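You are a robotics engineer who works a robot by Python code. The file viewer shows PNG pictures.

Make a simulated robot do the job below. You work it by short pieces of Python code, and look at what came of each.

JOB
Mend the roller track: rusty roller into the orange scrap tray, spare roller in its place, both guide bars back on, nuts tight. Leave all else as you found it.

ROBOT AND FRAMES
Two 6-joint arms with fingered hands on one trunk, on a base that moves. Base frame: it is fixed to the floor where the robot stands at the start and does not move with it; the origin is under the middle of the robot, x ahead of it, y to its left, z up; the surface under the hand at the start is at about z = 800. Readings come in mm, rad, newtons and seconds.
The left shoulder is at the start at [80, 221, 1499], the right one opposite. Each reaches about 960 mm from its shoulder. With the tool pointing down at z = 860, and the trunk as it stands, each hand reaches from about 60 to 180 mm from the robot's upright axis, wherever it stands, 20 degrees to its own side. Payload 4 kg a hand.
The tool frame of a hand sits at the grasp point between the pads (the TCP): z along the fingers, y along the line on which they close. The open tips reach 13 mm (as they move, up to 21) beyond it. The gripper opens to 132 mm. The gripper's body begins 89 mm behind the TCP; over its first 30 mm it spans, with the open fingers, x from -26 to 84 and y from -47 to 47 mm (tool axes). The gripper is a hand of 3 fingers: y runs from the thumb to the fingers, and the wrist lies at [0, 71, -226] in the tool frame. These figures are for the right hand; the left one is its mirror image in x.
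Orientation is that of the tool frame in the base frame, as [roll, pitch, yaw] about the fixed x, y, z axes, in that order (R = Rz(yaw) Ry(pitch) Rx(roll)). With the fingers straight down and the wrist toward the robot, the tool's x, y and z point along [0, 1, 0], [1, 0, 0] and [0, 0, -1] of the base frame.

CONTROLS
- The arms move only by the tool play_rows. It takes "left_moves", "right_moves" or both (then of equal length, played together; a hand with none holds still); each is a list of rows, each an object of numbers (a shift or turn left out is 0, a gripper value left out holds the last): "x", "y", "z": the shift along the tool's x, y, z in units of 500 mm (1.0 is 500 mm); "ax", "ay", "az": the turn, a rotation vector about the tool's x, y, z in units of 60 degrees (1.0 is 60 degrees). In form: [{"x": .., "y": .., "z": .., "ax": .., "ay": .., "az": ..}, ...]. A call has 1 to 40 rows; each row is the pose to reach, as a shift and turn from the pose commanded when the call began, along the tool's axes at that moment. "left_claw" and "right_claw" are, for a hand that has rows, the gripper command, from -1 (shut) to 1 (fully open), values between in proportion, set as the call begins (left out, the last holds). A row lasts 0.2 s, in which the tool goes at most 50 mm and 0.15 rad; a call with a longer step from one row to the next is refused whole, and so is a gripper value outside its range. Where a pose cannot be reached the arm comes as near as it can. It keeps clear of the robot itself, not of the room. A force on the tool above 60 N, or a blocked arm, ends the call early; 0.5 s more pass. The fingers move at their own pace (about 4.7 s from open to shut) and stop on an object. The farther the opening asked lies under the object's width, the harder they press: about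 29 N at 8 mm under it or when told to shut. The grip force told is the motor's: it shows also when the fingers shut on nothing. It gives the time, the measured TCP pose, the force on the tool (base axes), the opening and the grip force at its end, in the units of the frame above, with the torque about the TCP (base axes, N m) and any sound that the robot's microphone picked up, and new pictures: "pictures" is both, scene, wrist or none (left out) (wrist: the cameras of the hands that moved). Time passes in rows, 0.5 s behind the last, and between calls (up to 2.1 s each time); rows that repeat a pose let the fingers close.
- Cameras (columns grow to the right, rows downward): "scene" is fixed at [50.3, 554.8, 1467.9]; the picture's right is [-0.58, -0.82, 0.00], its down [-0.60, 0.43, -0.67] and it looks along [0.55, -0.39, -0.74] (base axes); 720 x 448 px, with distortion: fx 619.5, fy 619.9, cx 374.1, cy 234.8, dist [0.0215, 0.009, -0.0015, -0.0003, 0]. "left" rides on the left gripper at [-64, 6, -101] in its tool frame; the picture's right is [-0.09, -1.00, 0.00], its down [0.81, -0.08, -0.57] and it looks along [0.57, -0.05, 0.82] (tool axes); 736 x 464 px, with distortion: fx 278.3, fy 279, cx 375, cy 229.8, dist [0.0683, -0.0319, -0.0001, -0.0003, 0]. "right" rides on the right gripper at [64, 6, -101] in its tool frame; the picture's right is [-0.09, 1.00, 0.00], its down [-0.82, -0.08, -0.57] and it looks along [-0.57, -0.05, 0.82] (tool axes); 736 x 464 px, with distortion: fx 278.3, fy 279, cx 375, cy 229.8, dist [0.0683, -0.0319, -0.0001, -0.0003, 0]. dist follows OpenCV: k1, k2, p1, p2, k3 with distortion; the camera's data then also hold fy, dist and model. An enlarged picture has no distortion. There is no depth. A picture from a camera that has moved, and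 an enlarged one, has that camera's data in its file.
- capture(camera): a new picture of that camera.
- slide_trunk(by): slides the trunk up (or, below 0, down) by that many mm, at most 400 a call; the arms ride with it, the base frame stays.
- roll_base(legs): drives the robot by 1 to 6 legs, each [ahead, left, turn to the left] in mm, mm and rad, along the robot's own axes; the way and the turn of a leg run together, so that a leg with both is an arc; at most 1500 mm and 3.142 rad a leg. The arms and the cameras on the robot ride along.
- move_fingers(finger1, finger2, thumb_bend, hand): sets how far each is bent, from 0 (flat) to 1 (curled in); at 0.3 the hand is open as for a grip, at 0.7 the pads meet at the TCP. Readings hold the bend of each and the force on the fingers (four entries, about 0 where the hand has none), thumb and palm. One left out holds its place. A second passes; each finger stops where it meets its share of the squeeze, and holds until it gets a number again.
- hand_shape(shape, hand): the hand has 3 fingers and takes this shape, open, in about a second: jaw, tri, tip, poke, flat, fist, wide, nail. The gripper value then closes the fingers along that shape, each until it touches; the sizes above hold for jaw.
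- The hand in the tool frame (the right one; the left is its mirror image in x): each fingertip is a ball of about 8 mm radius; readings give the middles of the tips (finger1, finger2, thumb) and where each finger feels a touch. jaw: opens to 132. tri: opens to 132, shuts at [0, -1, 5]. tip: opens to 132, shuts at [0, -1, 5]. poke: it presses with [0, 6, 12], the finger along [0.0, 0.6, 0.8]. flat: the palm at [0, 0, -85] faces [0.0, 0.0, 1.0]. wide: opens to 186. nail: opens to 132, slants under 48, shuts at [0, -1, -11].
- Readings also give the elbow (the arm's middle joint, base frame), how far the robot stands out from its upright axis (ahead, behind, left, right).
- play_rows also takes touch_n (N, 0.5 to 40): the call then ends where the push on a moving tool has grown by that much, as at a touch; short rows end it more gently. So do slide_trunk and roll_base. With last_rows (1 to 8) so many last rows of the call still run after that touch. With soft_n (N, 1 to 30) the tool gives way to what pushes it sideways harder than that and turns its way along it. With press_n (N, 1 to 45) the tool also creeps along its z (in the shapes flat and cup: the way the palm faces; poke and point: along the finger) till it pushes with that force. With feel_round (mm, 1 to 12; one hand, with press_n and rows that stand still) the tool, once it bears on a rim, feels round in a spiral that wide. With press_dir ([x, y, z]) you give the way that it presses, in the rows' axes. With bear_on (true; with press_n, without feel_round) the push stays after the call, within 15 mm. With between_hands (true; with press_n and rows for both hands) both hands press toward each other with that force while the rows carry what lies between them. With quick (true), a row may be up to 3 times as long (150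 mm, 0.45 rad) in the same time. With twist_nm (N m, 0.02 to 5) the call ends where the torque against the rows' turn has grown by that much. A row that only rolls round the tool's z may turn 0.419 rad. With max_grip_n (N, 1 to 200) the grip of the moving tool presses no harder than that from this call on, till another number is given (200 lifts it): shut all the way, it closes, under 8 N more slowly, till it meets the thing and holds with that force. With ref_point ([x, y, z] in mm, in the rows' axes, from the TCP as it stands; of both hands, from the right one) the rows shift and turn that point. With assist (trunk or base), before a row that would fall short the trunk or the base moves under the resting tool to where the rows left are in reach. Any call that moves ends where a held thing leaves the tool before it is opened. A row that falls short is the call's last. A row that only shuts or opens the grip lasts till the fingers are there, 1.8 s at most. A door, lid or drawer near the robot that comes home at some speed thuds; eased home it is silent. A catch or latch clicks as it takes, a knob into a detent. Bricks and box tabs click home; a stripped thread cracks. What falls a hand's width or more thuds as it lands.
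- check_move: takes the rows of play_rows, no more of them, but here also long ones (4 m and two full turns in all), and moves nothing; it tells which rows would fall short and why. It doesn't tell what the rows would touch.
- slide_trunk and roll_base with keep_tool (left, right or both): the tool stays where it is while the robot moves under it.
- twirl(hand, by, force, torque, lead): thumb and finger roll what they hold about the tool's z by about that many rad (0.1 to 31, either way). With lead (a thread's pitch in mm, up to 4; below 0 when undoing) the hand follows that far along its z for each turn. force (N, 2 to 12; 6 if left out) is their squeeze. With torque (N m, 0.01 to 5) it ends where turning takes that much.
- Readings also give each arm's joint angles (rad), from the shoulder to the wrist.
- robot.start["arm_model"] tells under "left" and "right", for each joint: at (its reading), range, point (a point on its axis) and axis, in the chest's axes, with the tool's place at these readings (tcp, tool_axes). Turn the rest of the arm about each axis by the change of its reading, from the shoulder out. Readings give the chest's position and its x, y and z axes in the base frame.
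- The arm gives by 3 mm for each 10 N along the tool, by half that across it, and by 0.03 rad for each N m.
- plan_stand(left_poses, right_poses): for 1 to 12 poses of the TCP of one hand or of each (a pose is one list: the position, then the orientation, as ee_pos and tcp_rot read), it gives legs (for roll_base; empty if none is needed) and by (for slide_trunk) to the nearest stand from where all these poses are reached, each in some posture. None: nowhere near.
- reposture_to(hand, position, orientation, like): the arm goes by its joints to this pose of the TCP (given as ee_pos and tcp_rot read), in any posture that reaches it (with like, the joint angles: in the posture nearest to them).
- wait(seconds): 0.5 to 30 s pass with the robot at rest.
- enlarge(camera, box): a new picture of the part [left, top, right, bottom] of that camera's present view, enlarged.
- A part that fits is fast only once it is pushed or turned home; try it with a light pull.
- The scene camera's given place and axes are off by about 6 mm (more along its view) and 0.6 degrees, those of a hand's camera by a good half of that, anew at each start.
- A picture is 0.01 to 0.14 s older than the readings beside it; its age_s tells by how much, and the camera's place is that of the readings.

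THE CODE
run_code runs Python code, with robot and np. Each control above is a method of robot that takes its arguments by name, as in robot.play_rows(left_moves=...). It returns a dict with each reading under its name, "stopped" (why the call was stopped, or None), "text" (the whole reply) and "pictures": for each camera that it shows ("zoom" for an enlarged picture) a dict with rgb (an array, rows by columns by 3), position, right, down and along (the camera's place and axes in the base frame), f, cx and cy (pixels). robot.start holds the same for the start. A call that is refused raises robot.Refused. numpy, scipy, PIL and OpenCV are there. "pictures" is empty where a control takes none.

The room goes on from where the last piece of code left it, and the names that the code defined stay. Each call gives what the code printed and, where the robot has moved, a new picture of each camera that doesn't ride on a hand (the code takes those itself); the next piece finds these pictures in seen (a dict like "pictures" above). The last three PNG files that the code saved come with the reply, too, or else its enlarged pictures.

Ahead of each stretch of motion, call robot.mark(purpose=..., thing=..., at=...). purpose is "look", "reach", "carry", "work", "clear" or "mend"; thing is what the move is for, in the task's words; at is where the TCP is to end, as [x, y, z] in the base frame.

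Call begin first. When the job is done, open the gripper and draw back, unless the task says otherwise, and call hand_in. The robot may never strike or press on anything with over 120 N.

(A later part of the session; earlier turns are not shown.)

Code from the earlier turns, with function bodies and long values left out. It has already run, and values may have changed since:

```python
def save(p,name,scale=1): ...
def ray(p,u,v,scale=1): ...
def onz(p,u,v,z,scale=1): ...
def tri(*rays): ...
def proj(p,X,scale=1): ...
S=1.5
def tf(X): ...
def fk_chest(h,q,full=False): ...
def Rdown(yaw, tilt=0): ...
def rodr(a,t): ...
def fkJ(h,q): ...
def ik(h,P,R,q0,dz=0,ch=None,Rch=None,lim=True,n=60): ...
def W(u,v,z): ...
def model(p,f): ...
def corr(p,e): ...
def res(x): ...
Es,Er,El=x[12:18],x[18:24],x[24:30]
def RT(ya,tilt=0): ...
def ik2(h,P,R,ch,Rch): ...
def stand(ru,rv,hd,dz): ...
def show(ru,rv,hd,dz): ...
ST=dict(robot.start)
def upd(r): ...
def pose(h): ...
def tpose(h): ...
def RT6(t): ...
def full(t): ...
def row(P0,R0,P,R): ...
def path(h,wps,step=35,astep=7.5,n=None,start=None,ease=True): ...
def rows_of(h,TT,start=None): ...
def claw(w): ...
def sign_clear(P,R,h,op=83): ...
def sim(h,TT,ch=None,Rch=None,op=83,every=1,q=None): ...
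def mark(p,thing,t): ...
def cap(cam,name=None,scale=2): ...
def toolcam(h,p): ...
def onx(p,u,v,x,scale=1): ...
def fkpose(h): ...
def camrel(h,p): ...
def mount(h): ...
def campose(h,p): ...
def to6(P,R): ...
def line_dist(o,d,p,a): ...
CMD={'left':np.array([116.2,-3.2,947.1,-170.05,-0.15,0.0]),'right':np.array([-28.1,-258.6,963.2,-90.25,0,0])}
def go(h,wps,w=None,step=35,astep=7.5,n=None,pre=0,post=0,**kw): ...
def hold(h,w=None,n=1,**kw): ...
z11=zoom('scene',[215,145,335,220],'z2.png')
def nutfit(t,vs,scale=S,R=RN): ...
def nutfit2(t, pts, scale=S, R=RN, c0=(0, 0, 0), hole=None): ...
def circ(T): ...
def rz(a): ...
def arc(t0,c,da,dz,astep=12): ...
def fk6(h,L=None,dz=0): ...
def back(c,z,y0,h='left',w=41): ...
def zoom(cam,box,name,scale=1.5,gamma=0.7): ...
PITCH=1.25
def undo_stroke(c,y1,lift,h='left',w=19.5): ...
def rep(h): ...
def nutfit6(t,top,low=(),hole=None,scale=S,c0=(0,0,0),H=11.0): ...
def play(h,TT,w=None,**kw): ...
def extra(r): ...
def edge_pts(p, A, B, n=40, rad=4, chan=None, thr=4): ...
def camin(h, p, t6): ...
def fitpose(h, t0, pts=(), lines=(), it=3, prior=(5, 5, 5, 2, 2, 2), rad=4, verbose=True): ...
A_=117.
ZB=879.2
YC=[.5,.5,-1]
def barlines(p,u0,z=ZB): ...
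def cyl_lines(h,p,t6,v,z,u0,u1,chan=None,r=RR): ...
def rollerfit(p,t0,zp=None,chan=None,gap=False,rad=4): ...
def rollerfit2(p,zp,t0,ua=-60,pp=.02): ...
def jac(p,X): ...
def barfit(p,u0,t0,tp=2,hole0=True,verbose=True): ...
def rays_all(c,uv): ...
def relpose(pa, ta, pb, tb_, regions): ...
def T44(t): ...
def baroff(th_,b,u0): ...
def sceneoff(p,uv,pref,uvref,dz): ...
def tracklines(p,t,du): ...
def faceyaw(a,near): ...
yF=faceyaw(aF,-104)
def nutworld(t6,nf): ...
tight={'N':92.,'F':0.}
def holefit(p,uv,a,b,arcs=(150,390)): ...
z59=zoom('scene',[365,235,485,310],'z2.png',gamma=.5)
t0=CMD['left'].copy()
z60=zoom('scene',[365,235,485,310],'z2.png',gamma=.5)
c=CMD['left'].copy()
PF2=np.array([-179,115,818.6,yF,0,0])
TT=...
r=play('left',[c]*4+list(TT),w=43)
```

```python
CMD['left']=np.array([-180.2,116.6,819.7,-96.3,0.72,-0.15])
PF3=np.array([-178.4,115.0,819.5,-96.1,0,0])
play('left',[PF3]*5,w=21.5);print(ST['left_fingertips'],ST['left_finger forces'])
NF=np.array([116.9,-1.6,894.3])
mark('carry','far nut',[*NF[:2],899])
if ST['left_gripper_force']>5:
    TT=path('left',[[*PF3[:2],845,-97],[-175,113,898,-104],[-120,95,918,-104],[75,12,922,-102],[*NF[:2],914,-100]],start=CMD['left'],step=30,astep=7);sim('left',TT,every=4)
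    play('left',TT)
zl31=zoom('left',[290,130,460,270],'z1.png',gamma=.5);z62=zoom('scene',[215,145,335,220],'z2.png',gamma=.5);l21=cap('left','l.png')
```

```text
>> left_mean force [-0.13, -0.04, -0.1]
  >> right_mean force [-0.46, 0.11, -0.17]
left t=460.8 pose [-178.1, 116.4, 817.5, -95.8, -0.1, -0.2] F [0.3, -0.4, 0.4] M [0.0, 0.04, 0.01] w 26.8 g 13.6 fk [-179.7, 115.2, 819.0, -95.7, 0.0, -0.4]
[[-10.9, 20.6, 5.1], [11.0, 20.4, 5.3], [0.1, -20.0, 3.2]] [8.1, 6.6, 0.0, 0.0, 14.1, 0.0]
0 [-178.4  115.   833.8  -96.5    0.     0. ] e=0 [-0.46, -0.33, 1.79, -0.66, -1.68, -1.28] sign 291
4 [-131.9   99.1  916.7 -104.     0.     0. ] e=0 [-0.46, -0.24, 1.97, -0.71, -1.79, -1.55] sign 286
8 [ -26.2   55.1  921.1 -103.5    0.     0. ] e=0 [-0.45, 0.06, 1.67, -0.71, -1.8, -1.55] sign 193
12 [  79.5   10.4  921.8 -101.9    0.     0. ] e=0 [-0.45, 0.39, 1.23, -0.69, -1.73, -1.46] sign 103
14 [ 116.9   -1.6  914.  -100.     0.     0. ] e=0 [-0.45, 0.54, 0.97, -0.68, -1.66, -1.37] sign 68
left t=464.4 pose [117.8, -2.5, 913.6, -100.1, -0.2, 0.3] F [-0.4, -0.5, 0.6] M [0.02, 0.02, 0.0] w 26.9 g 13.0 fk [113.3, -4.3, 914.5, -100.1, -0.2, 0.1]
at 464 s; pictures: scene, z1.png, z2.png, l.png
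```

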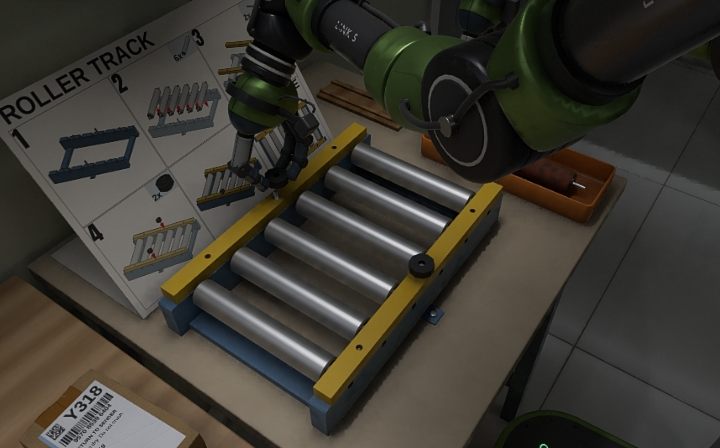

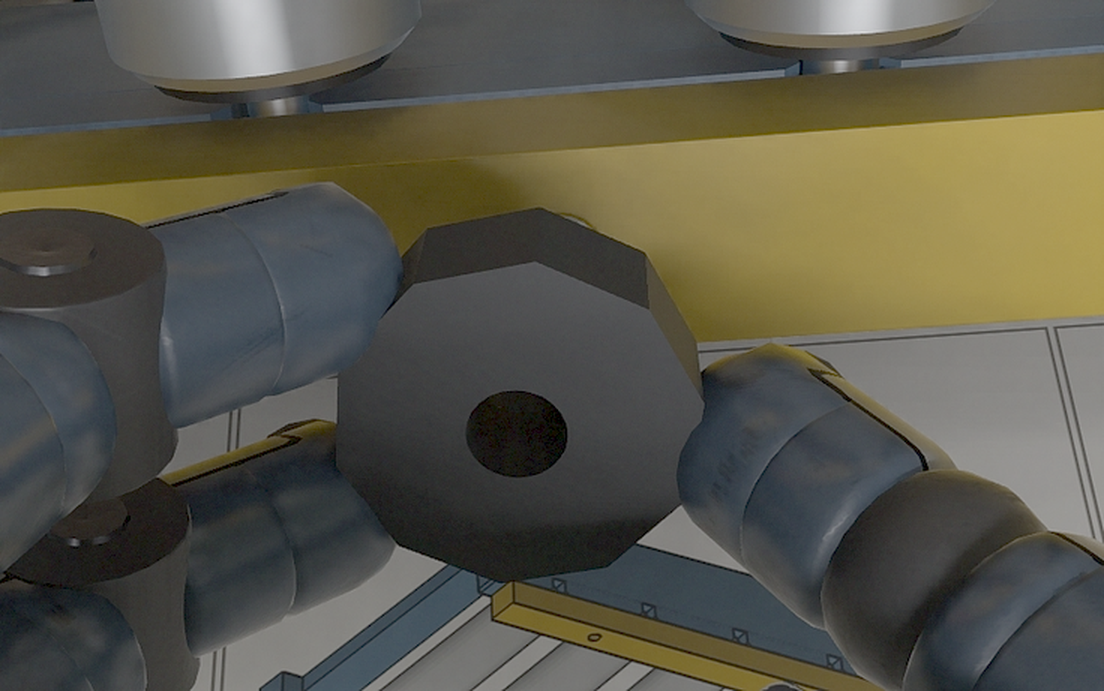

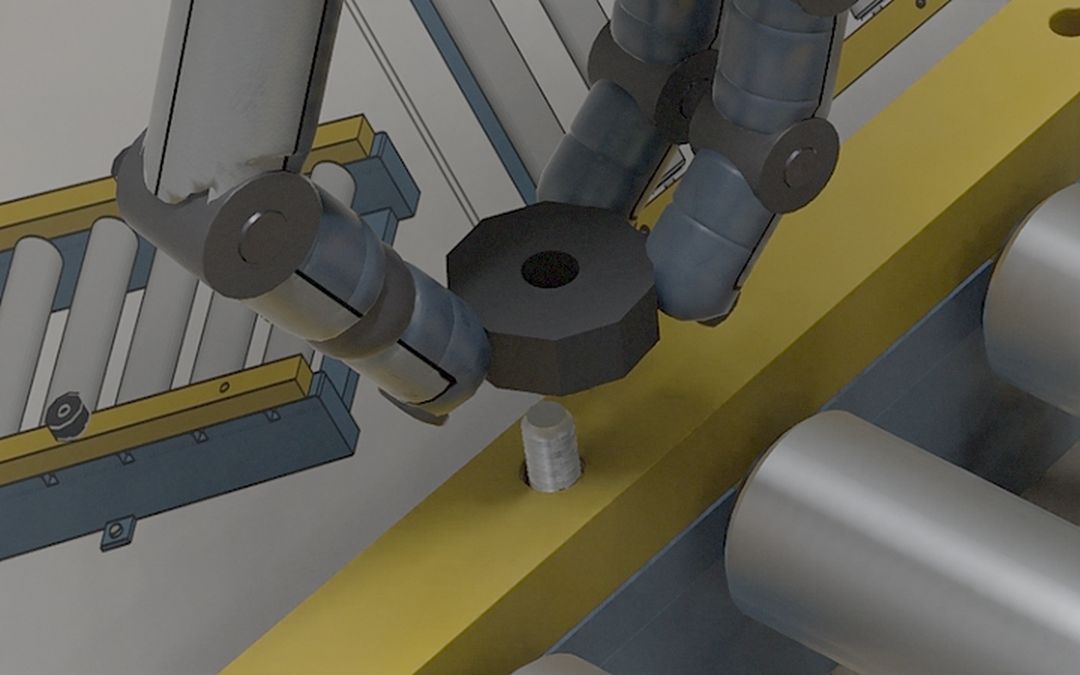

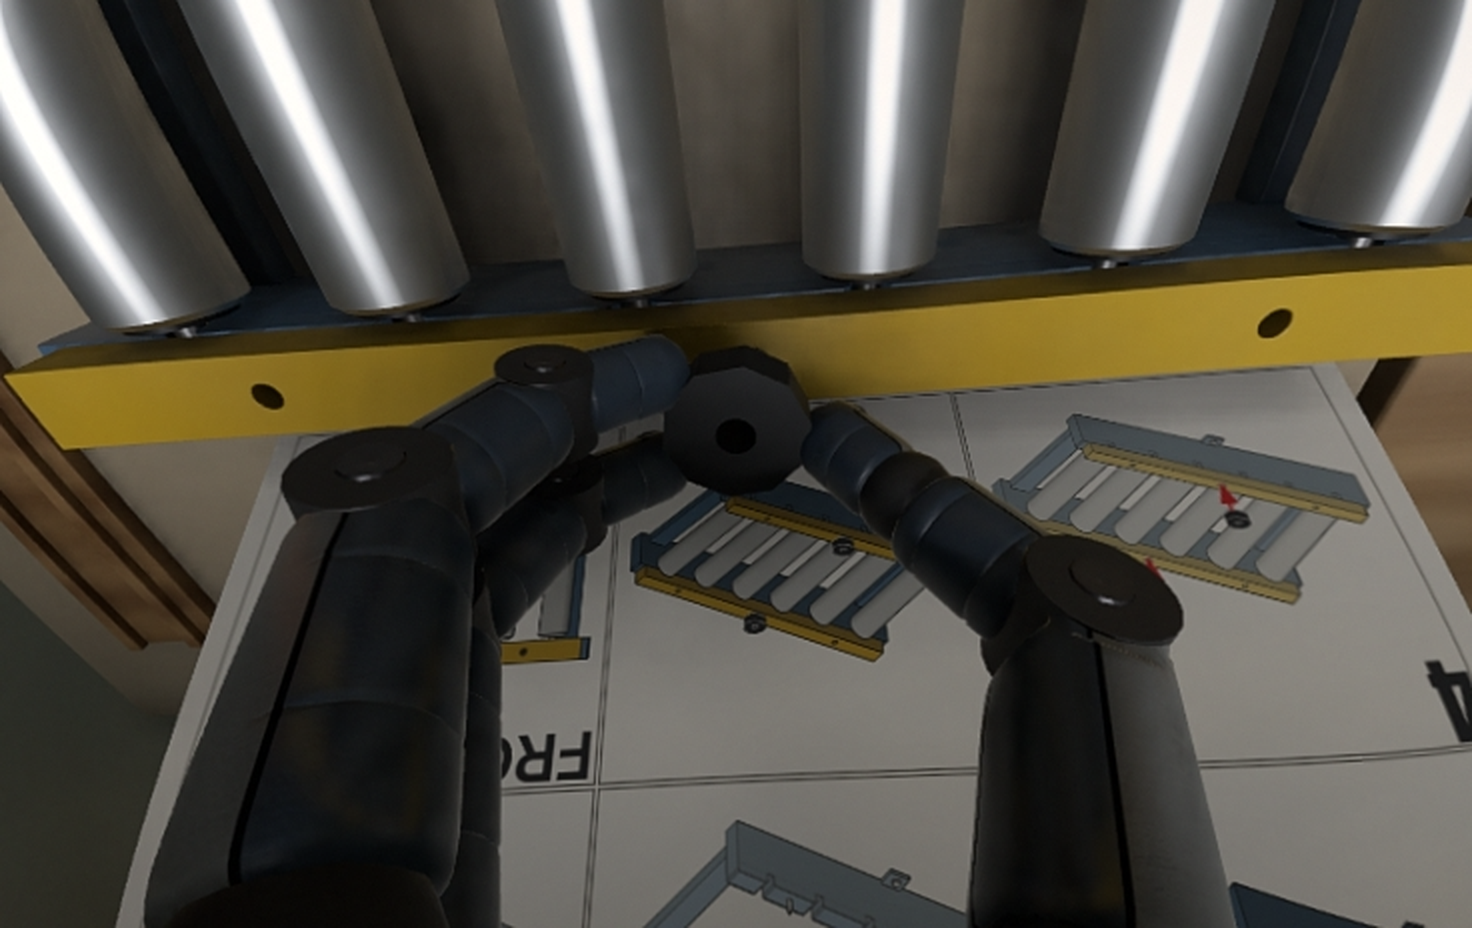

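```python
nf=nutfit6(toolcam('left',zl31),[(536,261),(648,309),(704,402),(608,566),(501,582),(396,546),(338,469),(338,371),(412,283)],[(540,207),(646,252),(427,228)],(517,433.5));print(nf)
uf=A_+0.7;vf=-0.2
h21=fitpose('left',CMD['left']+[0,0,3,0.3,0,0],[(l21,1275.5,323.5,2,[uf,132+vf,ZB]),(l21,267.5,396.5,2,[uf,-132+vf,ZB]),(l21,5,376,2,[uf-12,-200+vf,ZB]),(l21,65,449,2,[uf+12,-200+vf,ZB])],
  [(l21,[uf-12,30,ZB],[uf-12,170,ZB]),(l21,[uf+12,45,ZB],[uf+12,170,ZB],YC),(l21,[uf-12,-85,ZB],[uf-12,-195,ZB]),(l21,[uf+12,-125,ZB],[uf+12,-195,ZB],YC)],rad=3,prior=(5,5,5,2,1,.15))
print(nutworld(h21,nf[0]))
for dz in (21,22,23):print(dz,tf(onz(corr(z62,Es),550.5,269.5,896.7+dz,S))-tf(onz(corr(z11,Es),542.5,390,896.7,S)))
```

```text
([-0.69, 3.05, -2.3, 0.6, 1.06, 0.65], 1.64)
fit [116.29, -1.82, 916.35, -99.81, -0.03, -0.17] rms 0.35 sd [0.14, 0.33, 0.12, 0.05, 0.1, 0.21] [40, 40, 40, 40] pt res [-0.1, -0.1, 0.2, -0.2, -0.5, -0.6, 0.2, -0.1]
(array([115.3,  -3.2, 918.6]), array([115.6,  -2.9, 901.1]), array([1. , 0.9]))
21 [-0.6 -4.7 21. ]
22 [-1.4 -3.9 22. ]
23 [-2.3 -3.1 23. ]
at 464 s; pictures: none, as the robot has not moved
```

```python
t=CMD['left']+[1.2,3.0,-4,0,0,0]
r=play('left',[t,t+[0,0,-3,0,0,0]]+list(np.linspace(t+[0,0,-5,0,0,0],t+[0,0,-17,0,0,0],7)),touch_n=2.5)
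zl32=zoom('left',[260,130,500,280],'z1.png',gamma=.5);z63=zoom('scene',[215,145,335,220],'z2.png',gamma=.5)
```

```text
STOPPED stopped in row 9 (left hand): the force on the tool changed by as much as was asked; the commanded pose now lies on the row's line, as far along as the tool got
CMD [ 118.1    1.4  896.9 -100.     0.     0. ]
left t=466.6 pose [119.3, 0.8, 895.0, -100.2, -0.1, 0.2] F [-1.3, -1.8, 1.3] M [-0.02, 0.02, -0.03] w 26.0 g 18.2 fk [115.6, 1.1, 898.2, -100.1, -0.1, 0.0]
at 467 s; pictures: scene, z1.png, z2.png
```

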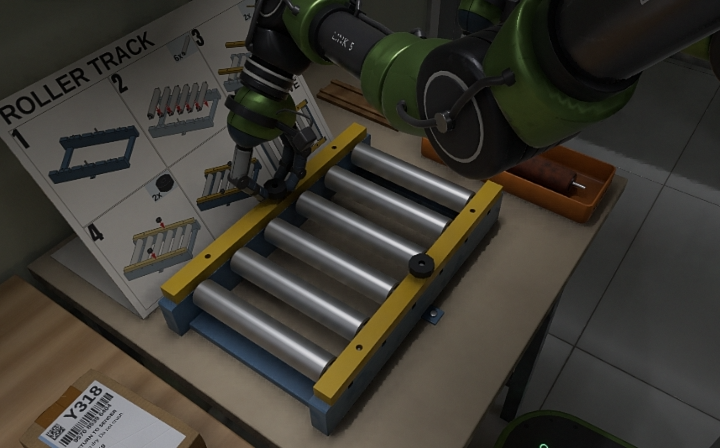

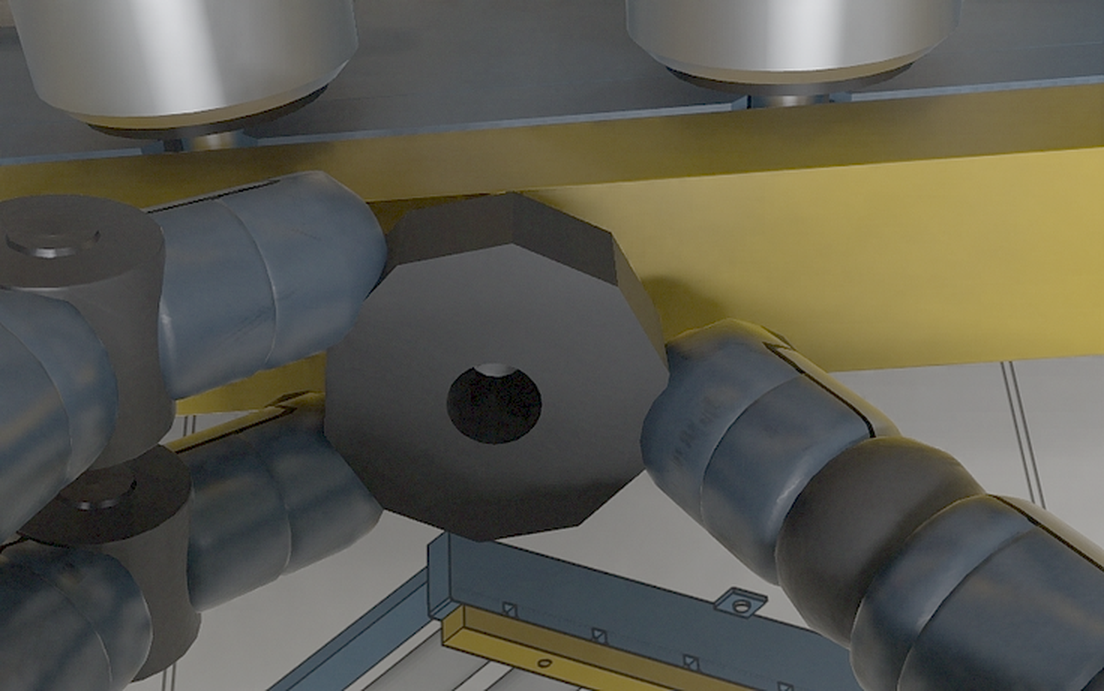

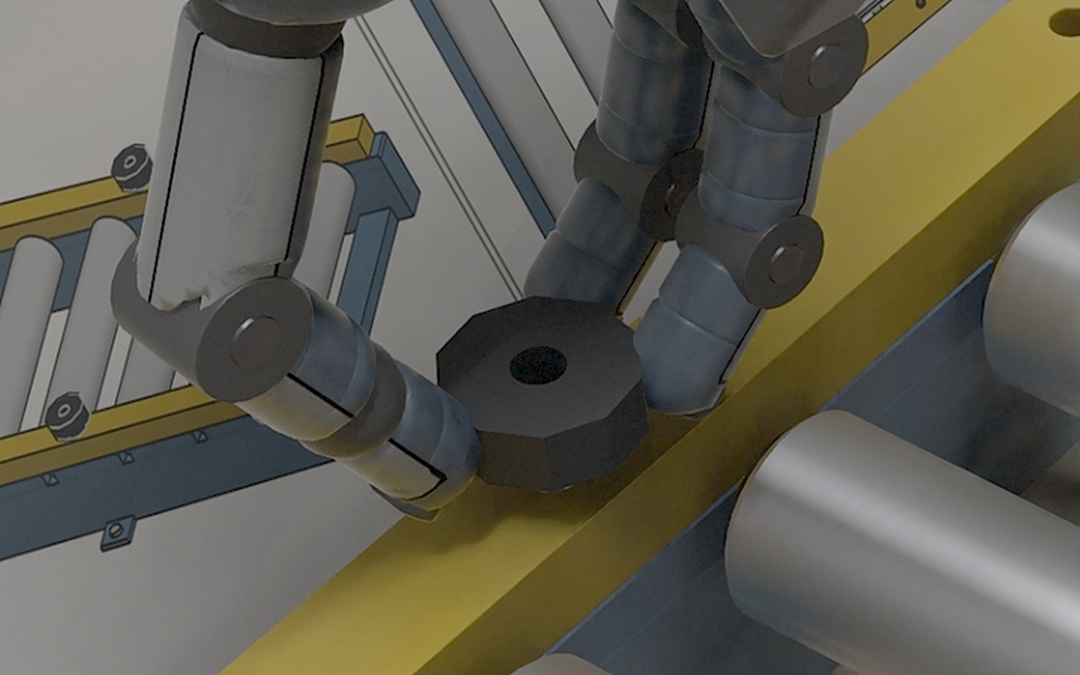

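```python
NF=np.array([116.8,-0.7,893.0])
mark('work','far nut',NF)
t0=CMD['left'].copy();t0[2]-=1.0;t0[1]-=0.3;t0[0]-=0.2
A=arc(t0,NF,-82,-0.4,8)
r=play('left',[t0]*1+A,twist_nm=0.35);tight['F']=82.
if not r['stopped']:
    t=CMD['left'].copy();t[2]+=5
    r=play('left',[t])
print(circ(ST['left_fingertips']),CMD['left'])
zl32=zoom('left',[260,130,500,280],'z1.png',gamma=.5);z63=zoom('scene',[215,145,335,220],'z2.png',gamma=.5)
```

```text
left t=469.6 pose [119.2, -2.3, 894.5, -181.6, 0.2, 0.1] F [-2.9, -2.8, 2.0] M [0.0, 0.04, 0.07] w 26.5 g 18.0 fk [116.0, -3.1, 896.8, -181.6, 0.0, 0.2]
left t=470.2 pose [117.8, -3.1, 895.3, -181.7, 0.3, 0.1] F [-0.2, -3.5, -5.3] M [-0.03, 0.03, 0.05] w 26.4 g 17.7 fk [115.7, -3.2, 899.9, -181.7, -0.1, 0.2]
(array([-0.3,  1.4]), np.float64(21.387611827755467)) [ 118.7   -1.5  900.5 -182.     0.     0. ]
at 470 s; pictures: scene, z1.png, z2.png
```

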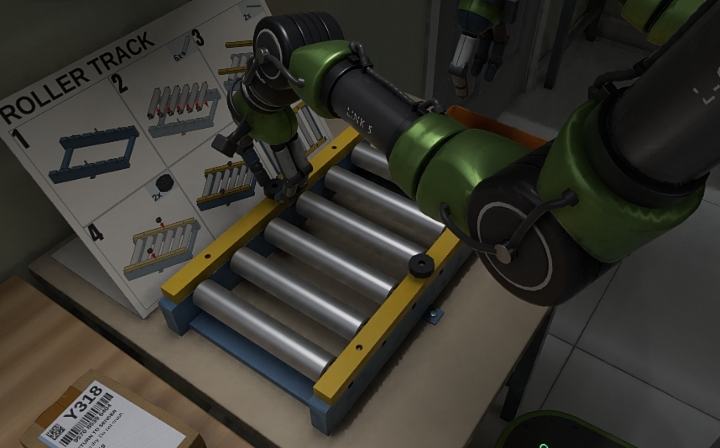

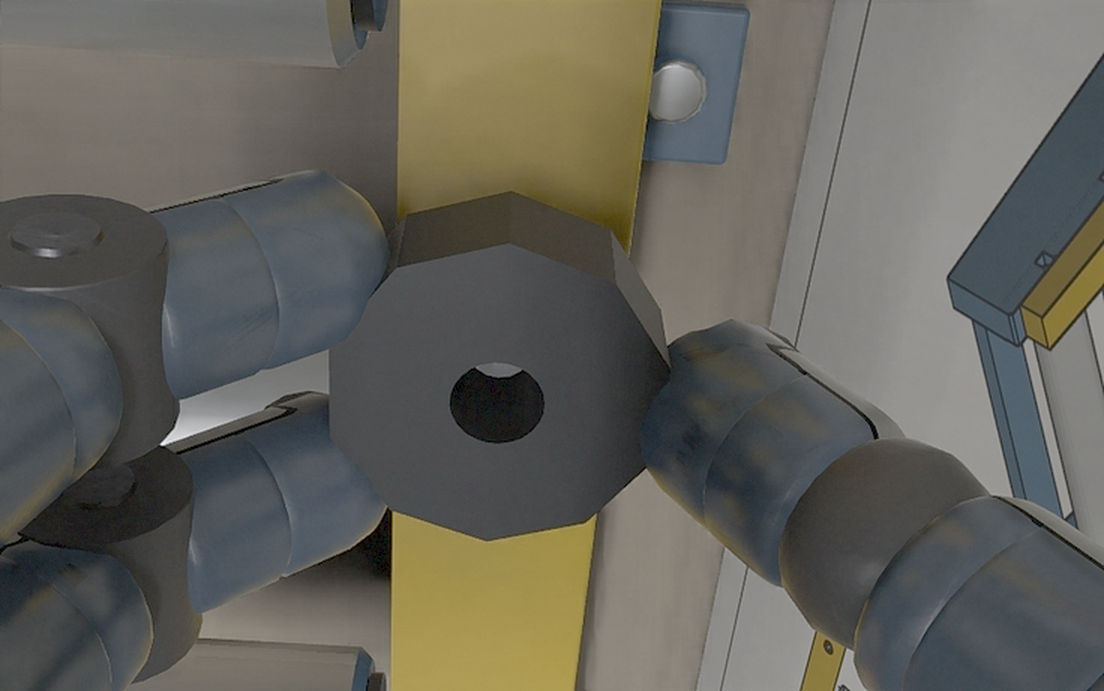

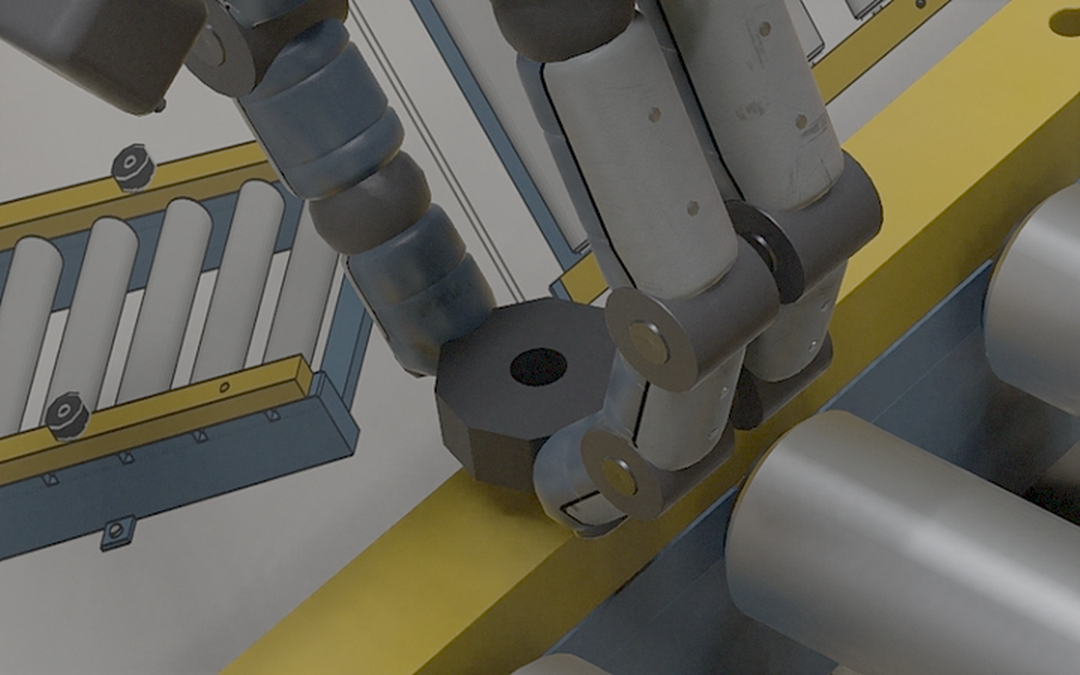

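```python
NF=np.array([116.8,-1.2,893.0])
for i in range(11):
    r=back(NF,NF[2]+PITCH*(1440-tight['F'])/360,-60)
    if r['stopped']:break
    t0=CMD['left'].copy();A=arc(t0,NF,-123,0,14)
    for t in A:t[2]-=0.4
    r=play('left',[t0]*3+A,w=20,twist_nm=0.3)
    if r['stopped']:break
    tight['F']+=123
    if np.linalg.norm(r['left_wrist_force'])>12:break
print(tight)
zl33=zoom('left',[260,130,500,280],'z1.png',gamma=.5);z64=zoom('scene',[215,145,335,220],'z2.png',gamma=.5)
print(holefit(z11,(542.5,390),28.5,18.7),holefit(z64,(542.5,389.5),28.5,18.7))
```

```text
left t=473.0 pose [118.9, -0.7, 895.5, -59.6, -0.4, -0.3] F [-0.0, 0.5, 0.6] M [0.01, -0.05, 0.04] w 42.0 g 0.1 fk [114.9, -2.1, 897.8, -59.6, -0.3, -0.6]
left t=477.3 pose [117.5, -2.1, 895.3, -183.2, -0.2, 0.0] F [-3.5, -3.0, 0.5] M [0.0, 0.04, 0.02] w 23.7 g 14.1 fk [114.2, -2.6, 897.7, -183.2, -0.4, 0.1]
left t=481.5 pose [118.5, -0.6, 895.3, -59.8, 0.0, -0.2] F [-0.4, 0.4, 0.4] M [-0.0, -0.03, 0.0] w 41.1 g 0.0 fk [114.0, -2.3, 897.5, -59.8, 0.0, -0.4]
left t=485.4 pose [118.1, -1.5, 895.3, -182.9, -0.3, 0.2] F [-2.0, -1.9, 0.2] M [0.04, 0.1, 0.04] w 25.0 g 18.4 fk [115.1, -2.6, 897.4, -183.0, -0.5, 0.3]
left t=489.2 pose [119.1, -0.1, 896.4, -59.6, -0.1, -0.2] F [0.2, 0.2, 0.3] M [0.0, 0.04, 0.01] w 42.4 g 0.1 fk [114.7, -1.1, 898.5, -59.7, -0.0, -0.4]
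left t=493.2 pose [118.0, -2.5, 894.0, -182.8, 0.1, 0.1] F [-1.4, -5.2, 0.4] M [0.02, 0.06, 0.0] w 27.7 g 27.1 fk [115.3, -3.5, 897.0, -182.7, -0.2, 0.1]
left t=498.0 pose [119.3, -1.0, 895.4, -59.9, -0.0, -0.3] F [0.9, 0.0, -0.9] M [0.03, 0.05, 0.03] w 41.5 g 0.1 fk [116.6, -3.0, 897.8, -59.9, 0.2, -0.6]
left t=502.0 pose [117.3, -1.7, 894.4, -182.9, -0.0, 0.3] F [-1.0, -1.9, -0.2] M [-0.02, 0.1, 0.03] w 26.8 g 17.3 fk [114.5, -3.6, 896.7, -182.9, -0.2, 0.3]
left t=506.5 pose [119.1, -1.1, 895.8, -59.9, -0.0, -0.1] F [-0.2, 0.5, 0.3] M [0.05, -0.04, -0.01] w 41.7 g 0.0 fk [114.8, -1.9, 897.2, -59.9, 0.1, -0.2]
left t=510.6 pose [118.5, -1.2, 894.1, -182.8, 0.3, 0.1] F [-0.3, -2.0, 0.2] M [-0.03, 0.05, 0.03] w 28.2 g 28.8 fk [114.7, -1.9, 896.4, -182.7, 0.0, 0.2]
left t=514.4 pose [116.8, 1.1, 894.3, -59.8, -0.1, 0.0] F [-0.5, 0.2, 0.2] M [0.0, 0.01, 0.04] w 40.5 g 0.0 fk [113.3, -1.4, 897.2, -59.8, -0.0, -0.2]
left t=518.5 pose [118.4, -1.1, 894.3, -182.9, 0.3, 0.1] F [0.9, 0.0, -0.1] M [-0.02, -0.02, 0.0] w 24.8 g 17.1 fk [114.5, -2.4, 896.6, -182.9, -0.0, 0.1]
left t=522.6 pose [117.6, -0.1, 894.3, -59.9, -0.2, 0.1] F [-0.0, -1.3, 0.4] M [-0.04, 0.03, 0.02] w 41.8 g 0.1 fk [113.4, -0.2, 896.2, -59.7, -0.0, -0.1]
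left t=526.6 pose [118.9, -0.8, 892.9, -183.3, -0.1, 0.5] F [-0.7, -4.6, -0.4] M [-0.01, 0.05, 0.02] w 24.9 g 18.8 fk [114.7, -1.1, 896.6, -183.2, -0.3, 0.5]
left t=531.3 pose [118.0, -0.7, 895.2, -59.9, -0.1, 0.0] F [-0.3, -0.2, 0.8] M [-0.04, -0.01, -0.01] w 40.5 g 0.0 fk [114.4, -2.4, 897.0, -59.9, -0.1, -0.3]
left t=535.2 pose [118.3, -2.3, 892.7, -183.1, -0.1, 0.1] F [0.2, -3.5, 0.7] M [-0.03, 0.04, 0.04] w 26.4 g 23.3 fk [114.5, -1.5, 896.1, -183.0, -0.3, 0.3]
left t=539.0 pose [118.0, 0.5, 892.7, -59.8, -0.1, -0.1] F [0.6, 0.1, -0.3] M [-0.01, -0.02, 0.02] w 41.2 g 0.0 fk [113.9, -1.4, 896.4, -59.8, 0.0, -0.3]
left t=542.8 pose [118.1, -1.5, 891.7, -182.9, 0.0, 0.2] F [-2.2, -1.6, -0.9] M [-0.01, 0.07, 0.03] w 24.1 g 13.9 fk [114.4, -2.0, 895.1, -183.0, -0.2, 0.2]
left t=546.5 pose [118.8, -1.2, 893.9, -59.8, -0.0, -0.3] F [0.6, 0.2, -0.3] M [-0.02, -0.0, 0.02] w 41.8 g 0.2 fk [113.8, -0.8, 895.6, -59.6, 0.0, -0.5]
left t=550.3 pose [118.7, -1.2, 892.0, -182.9, 0.1, 0.2] F [1.1, -2.5, 0.4] M [-0.01, 0.04, 0.02] w 24.2 g 16.0 fk [114.7, -2.0, 894.3, -182.8, -0.2, 0.2]
left t=554.2 pose [116.5, -0.5, 892.5, -59.6, -0.0, -0.5] F [-0.2, -0.3, -0.6] M [-0.01, 0.0, 0.01] w 40.8 g 0.0 fk [114.3, -2.3, 895.1, -59.7, -0.0, -0.6]
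left t=558.2 pose [117.7, 0.2, 892.1, -182.8, 0.0, 0.2] F [-1.0, -0.4, 0.0] M [-0.01, 0.04, 0.02] w 25.7 g 19.2 fk [114.2, -1.3, 893.4, -182.7, -0.0, 0.3]
{'N': np.float64(1514.8858735650106), 'F': 1435.0}
[542.29, 389.28] [542.36, 388.93]
at 558 s; pictures: scene, z1.png, z2.png
```

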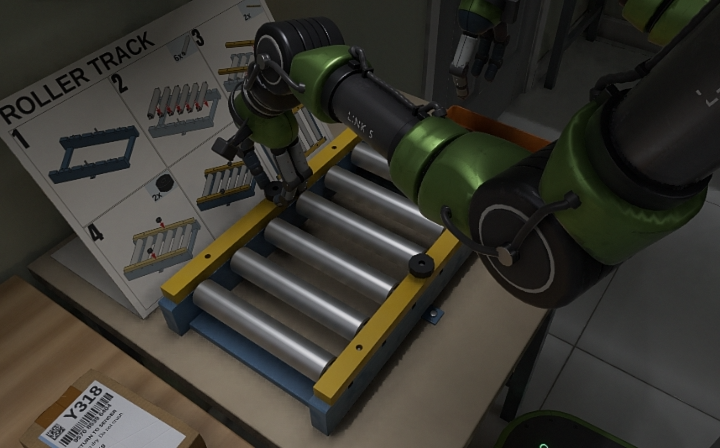

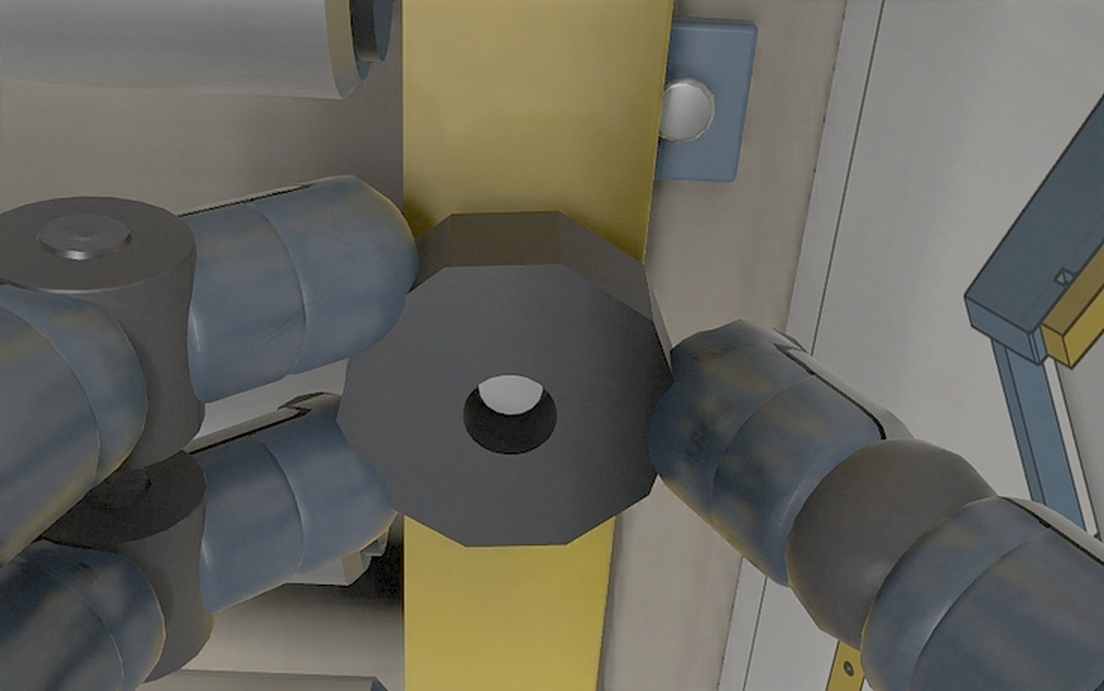

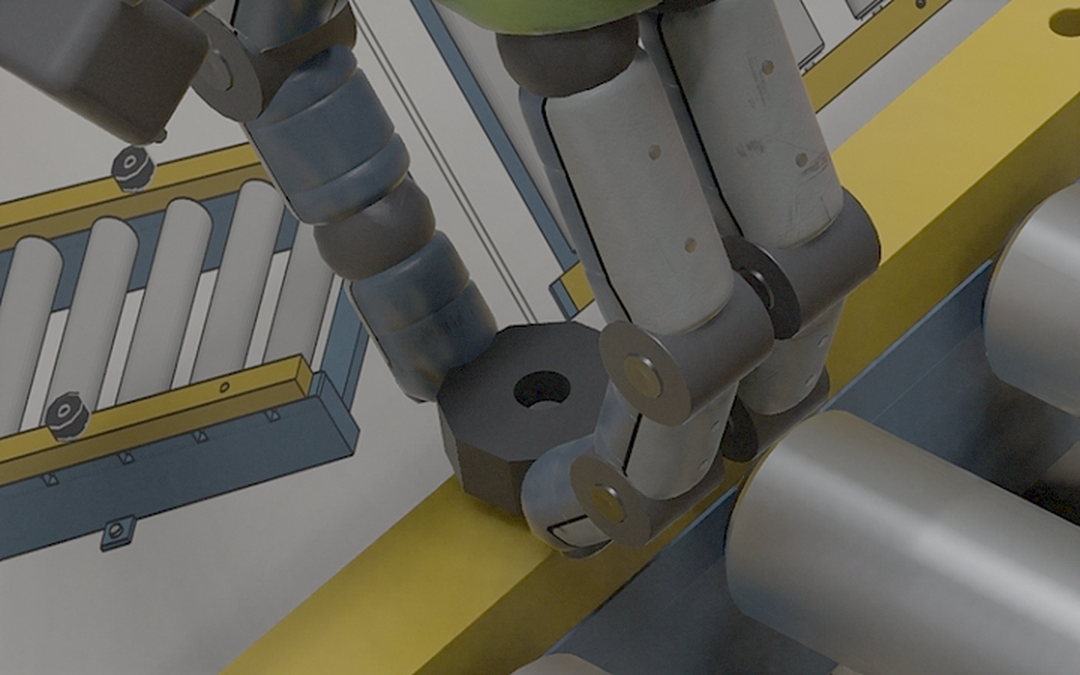

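```python
f0=nutfit2(toolcam('left',zl33),[(445,266),(561,263),(653,321),(648,494),(569,543),(467,546),(336,419)],hole=(510,414));print(f0)
va=CMD['left'][3]+90-f0[0][3];y1=faceyaw(va,-85)-3;print(va,y1)
back(NF,NF[2]+0.3,y1)
t0=CMD['left'].copy();A=arc(t0,NF,max(-92,-185-y1),-0.3,4)
r=play('left',[t0]*4+A,w=15,twist_nm=0.43)
print('turned',y1-tpose('left')[3])
zl34=zoom('left',[260,130,500,280],'z1.png',gamma=.5);z65=zoom('scene',[215,145,335,220],'z2.png',gamma=.5)
print(holefit(z65,(542.5,390.5),28.5,18.7))
```

```text
([-0.26, 1.77, -2.88, 10.77], 0.78)
-103.77 -88.77
left t=562.3 pose [118.1, -0.2, 892.6, -88.5, -0.2, -0.1] F [0.5, 0.0, -0.9] M [0.0, 0.0, -0.03] w 40.5 g 0.0 fk [115.4, -1.8, 894.9, -88.6, -0.2, -0.5]
left t=570.6 pose [119.0, -2.8, 890.7, -180.1, -0.0, -0.3] F [3.3, -5.3, -0.6] M [-0.03, -0.03, 0.34] w 26.7 g 28.9 fk [115.0, -2.5, 893.6, -180.0, -0.4, -0.3]
turned 91.36772489458723
[542.54, 390.09]
at 571 s; pictures: scene, z1.png, z2.png
```

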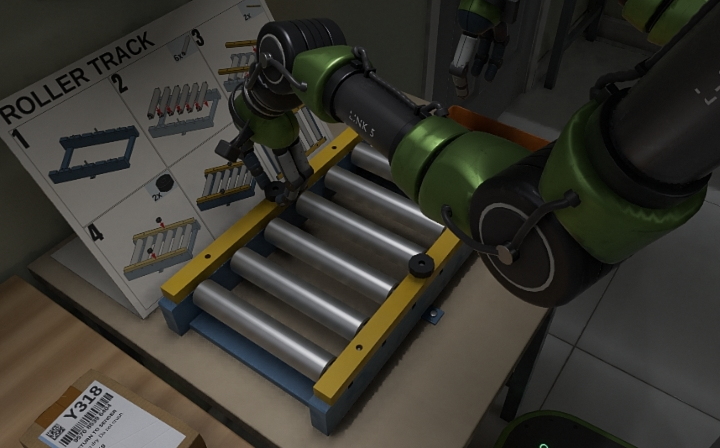

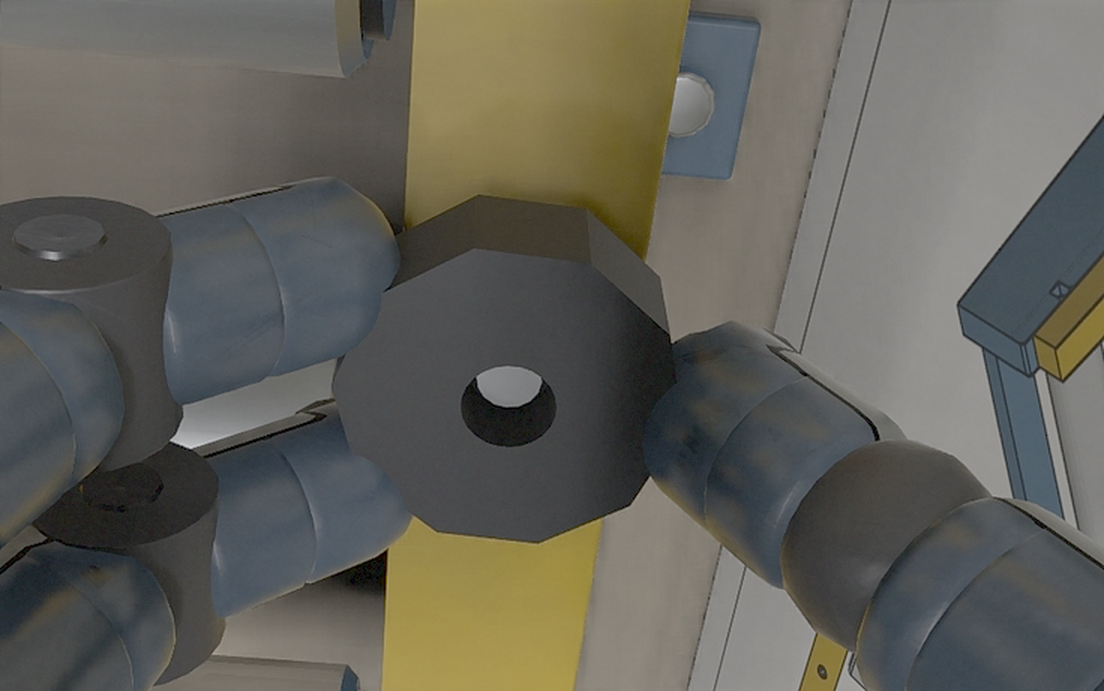

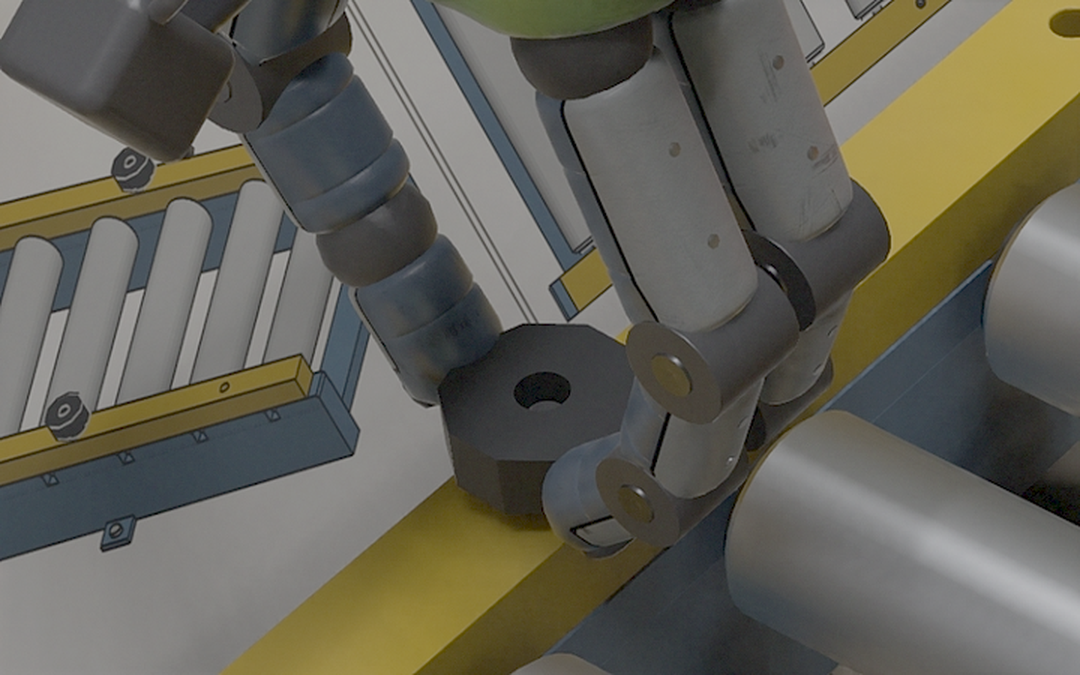

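```python
print(CMD)
cap('scene','s_now.png')
cap('left','l_now.png')
```

```text
{'left': array([ 116.8,   -1.2,  893. , -180.8,    0. ,    0. ]), 'right': array([ -20., -295.,  955.,  -90.,    0.,    0.])}
at 571 s; pictures: s_now.png, l_now.png
```

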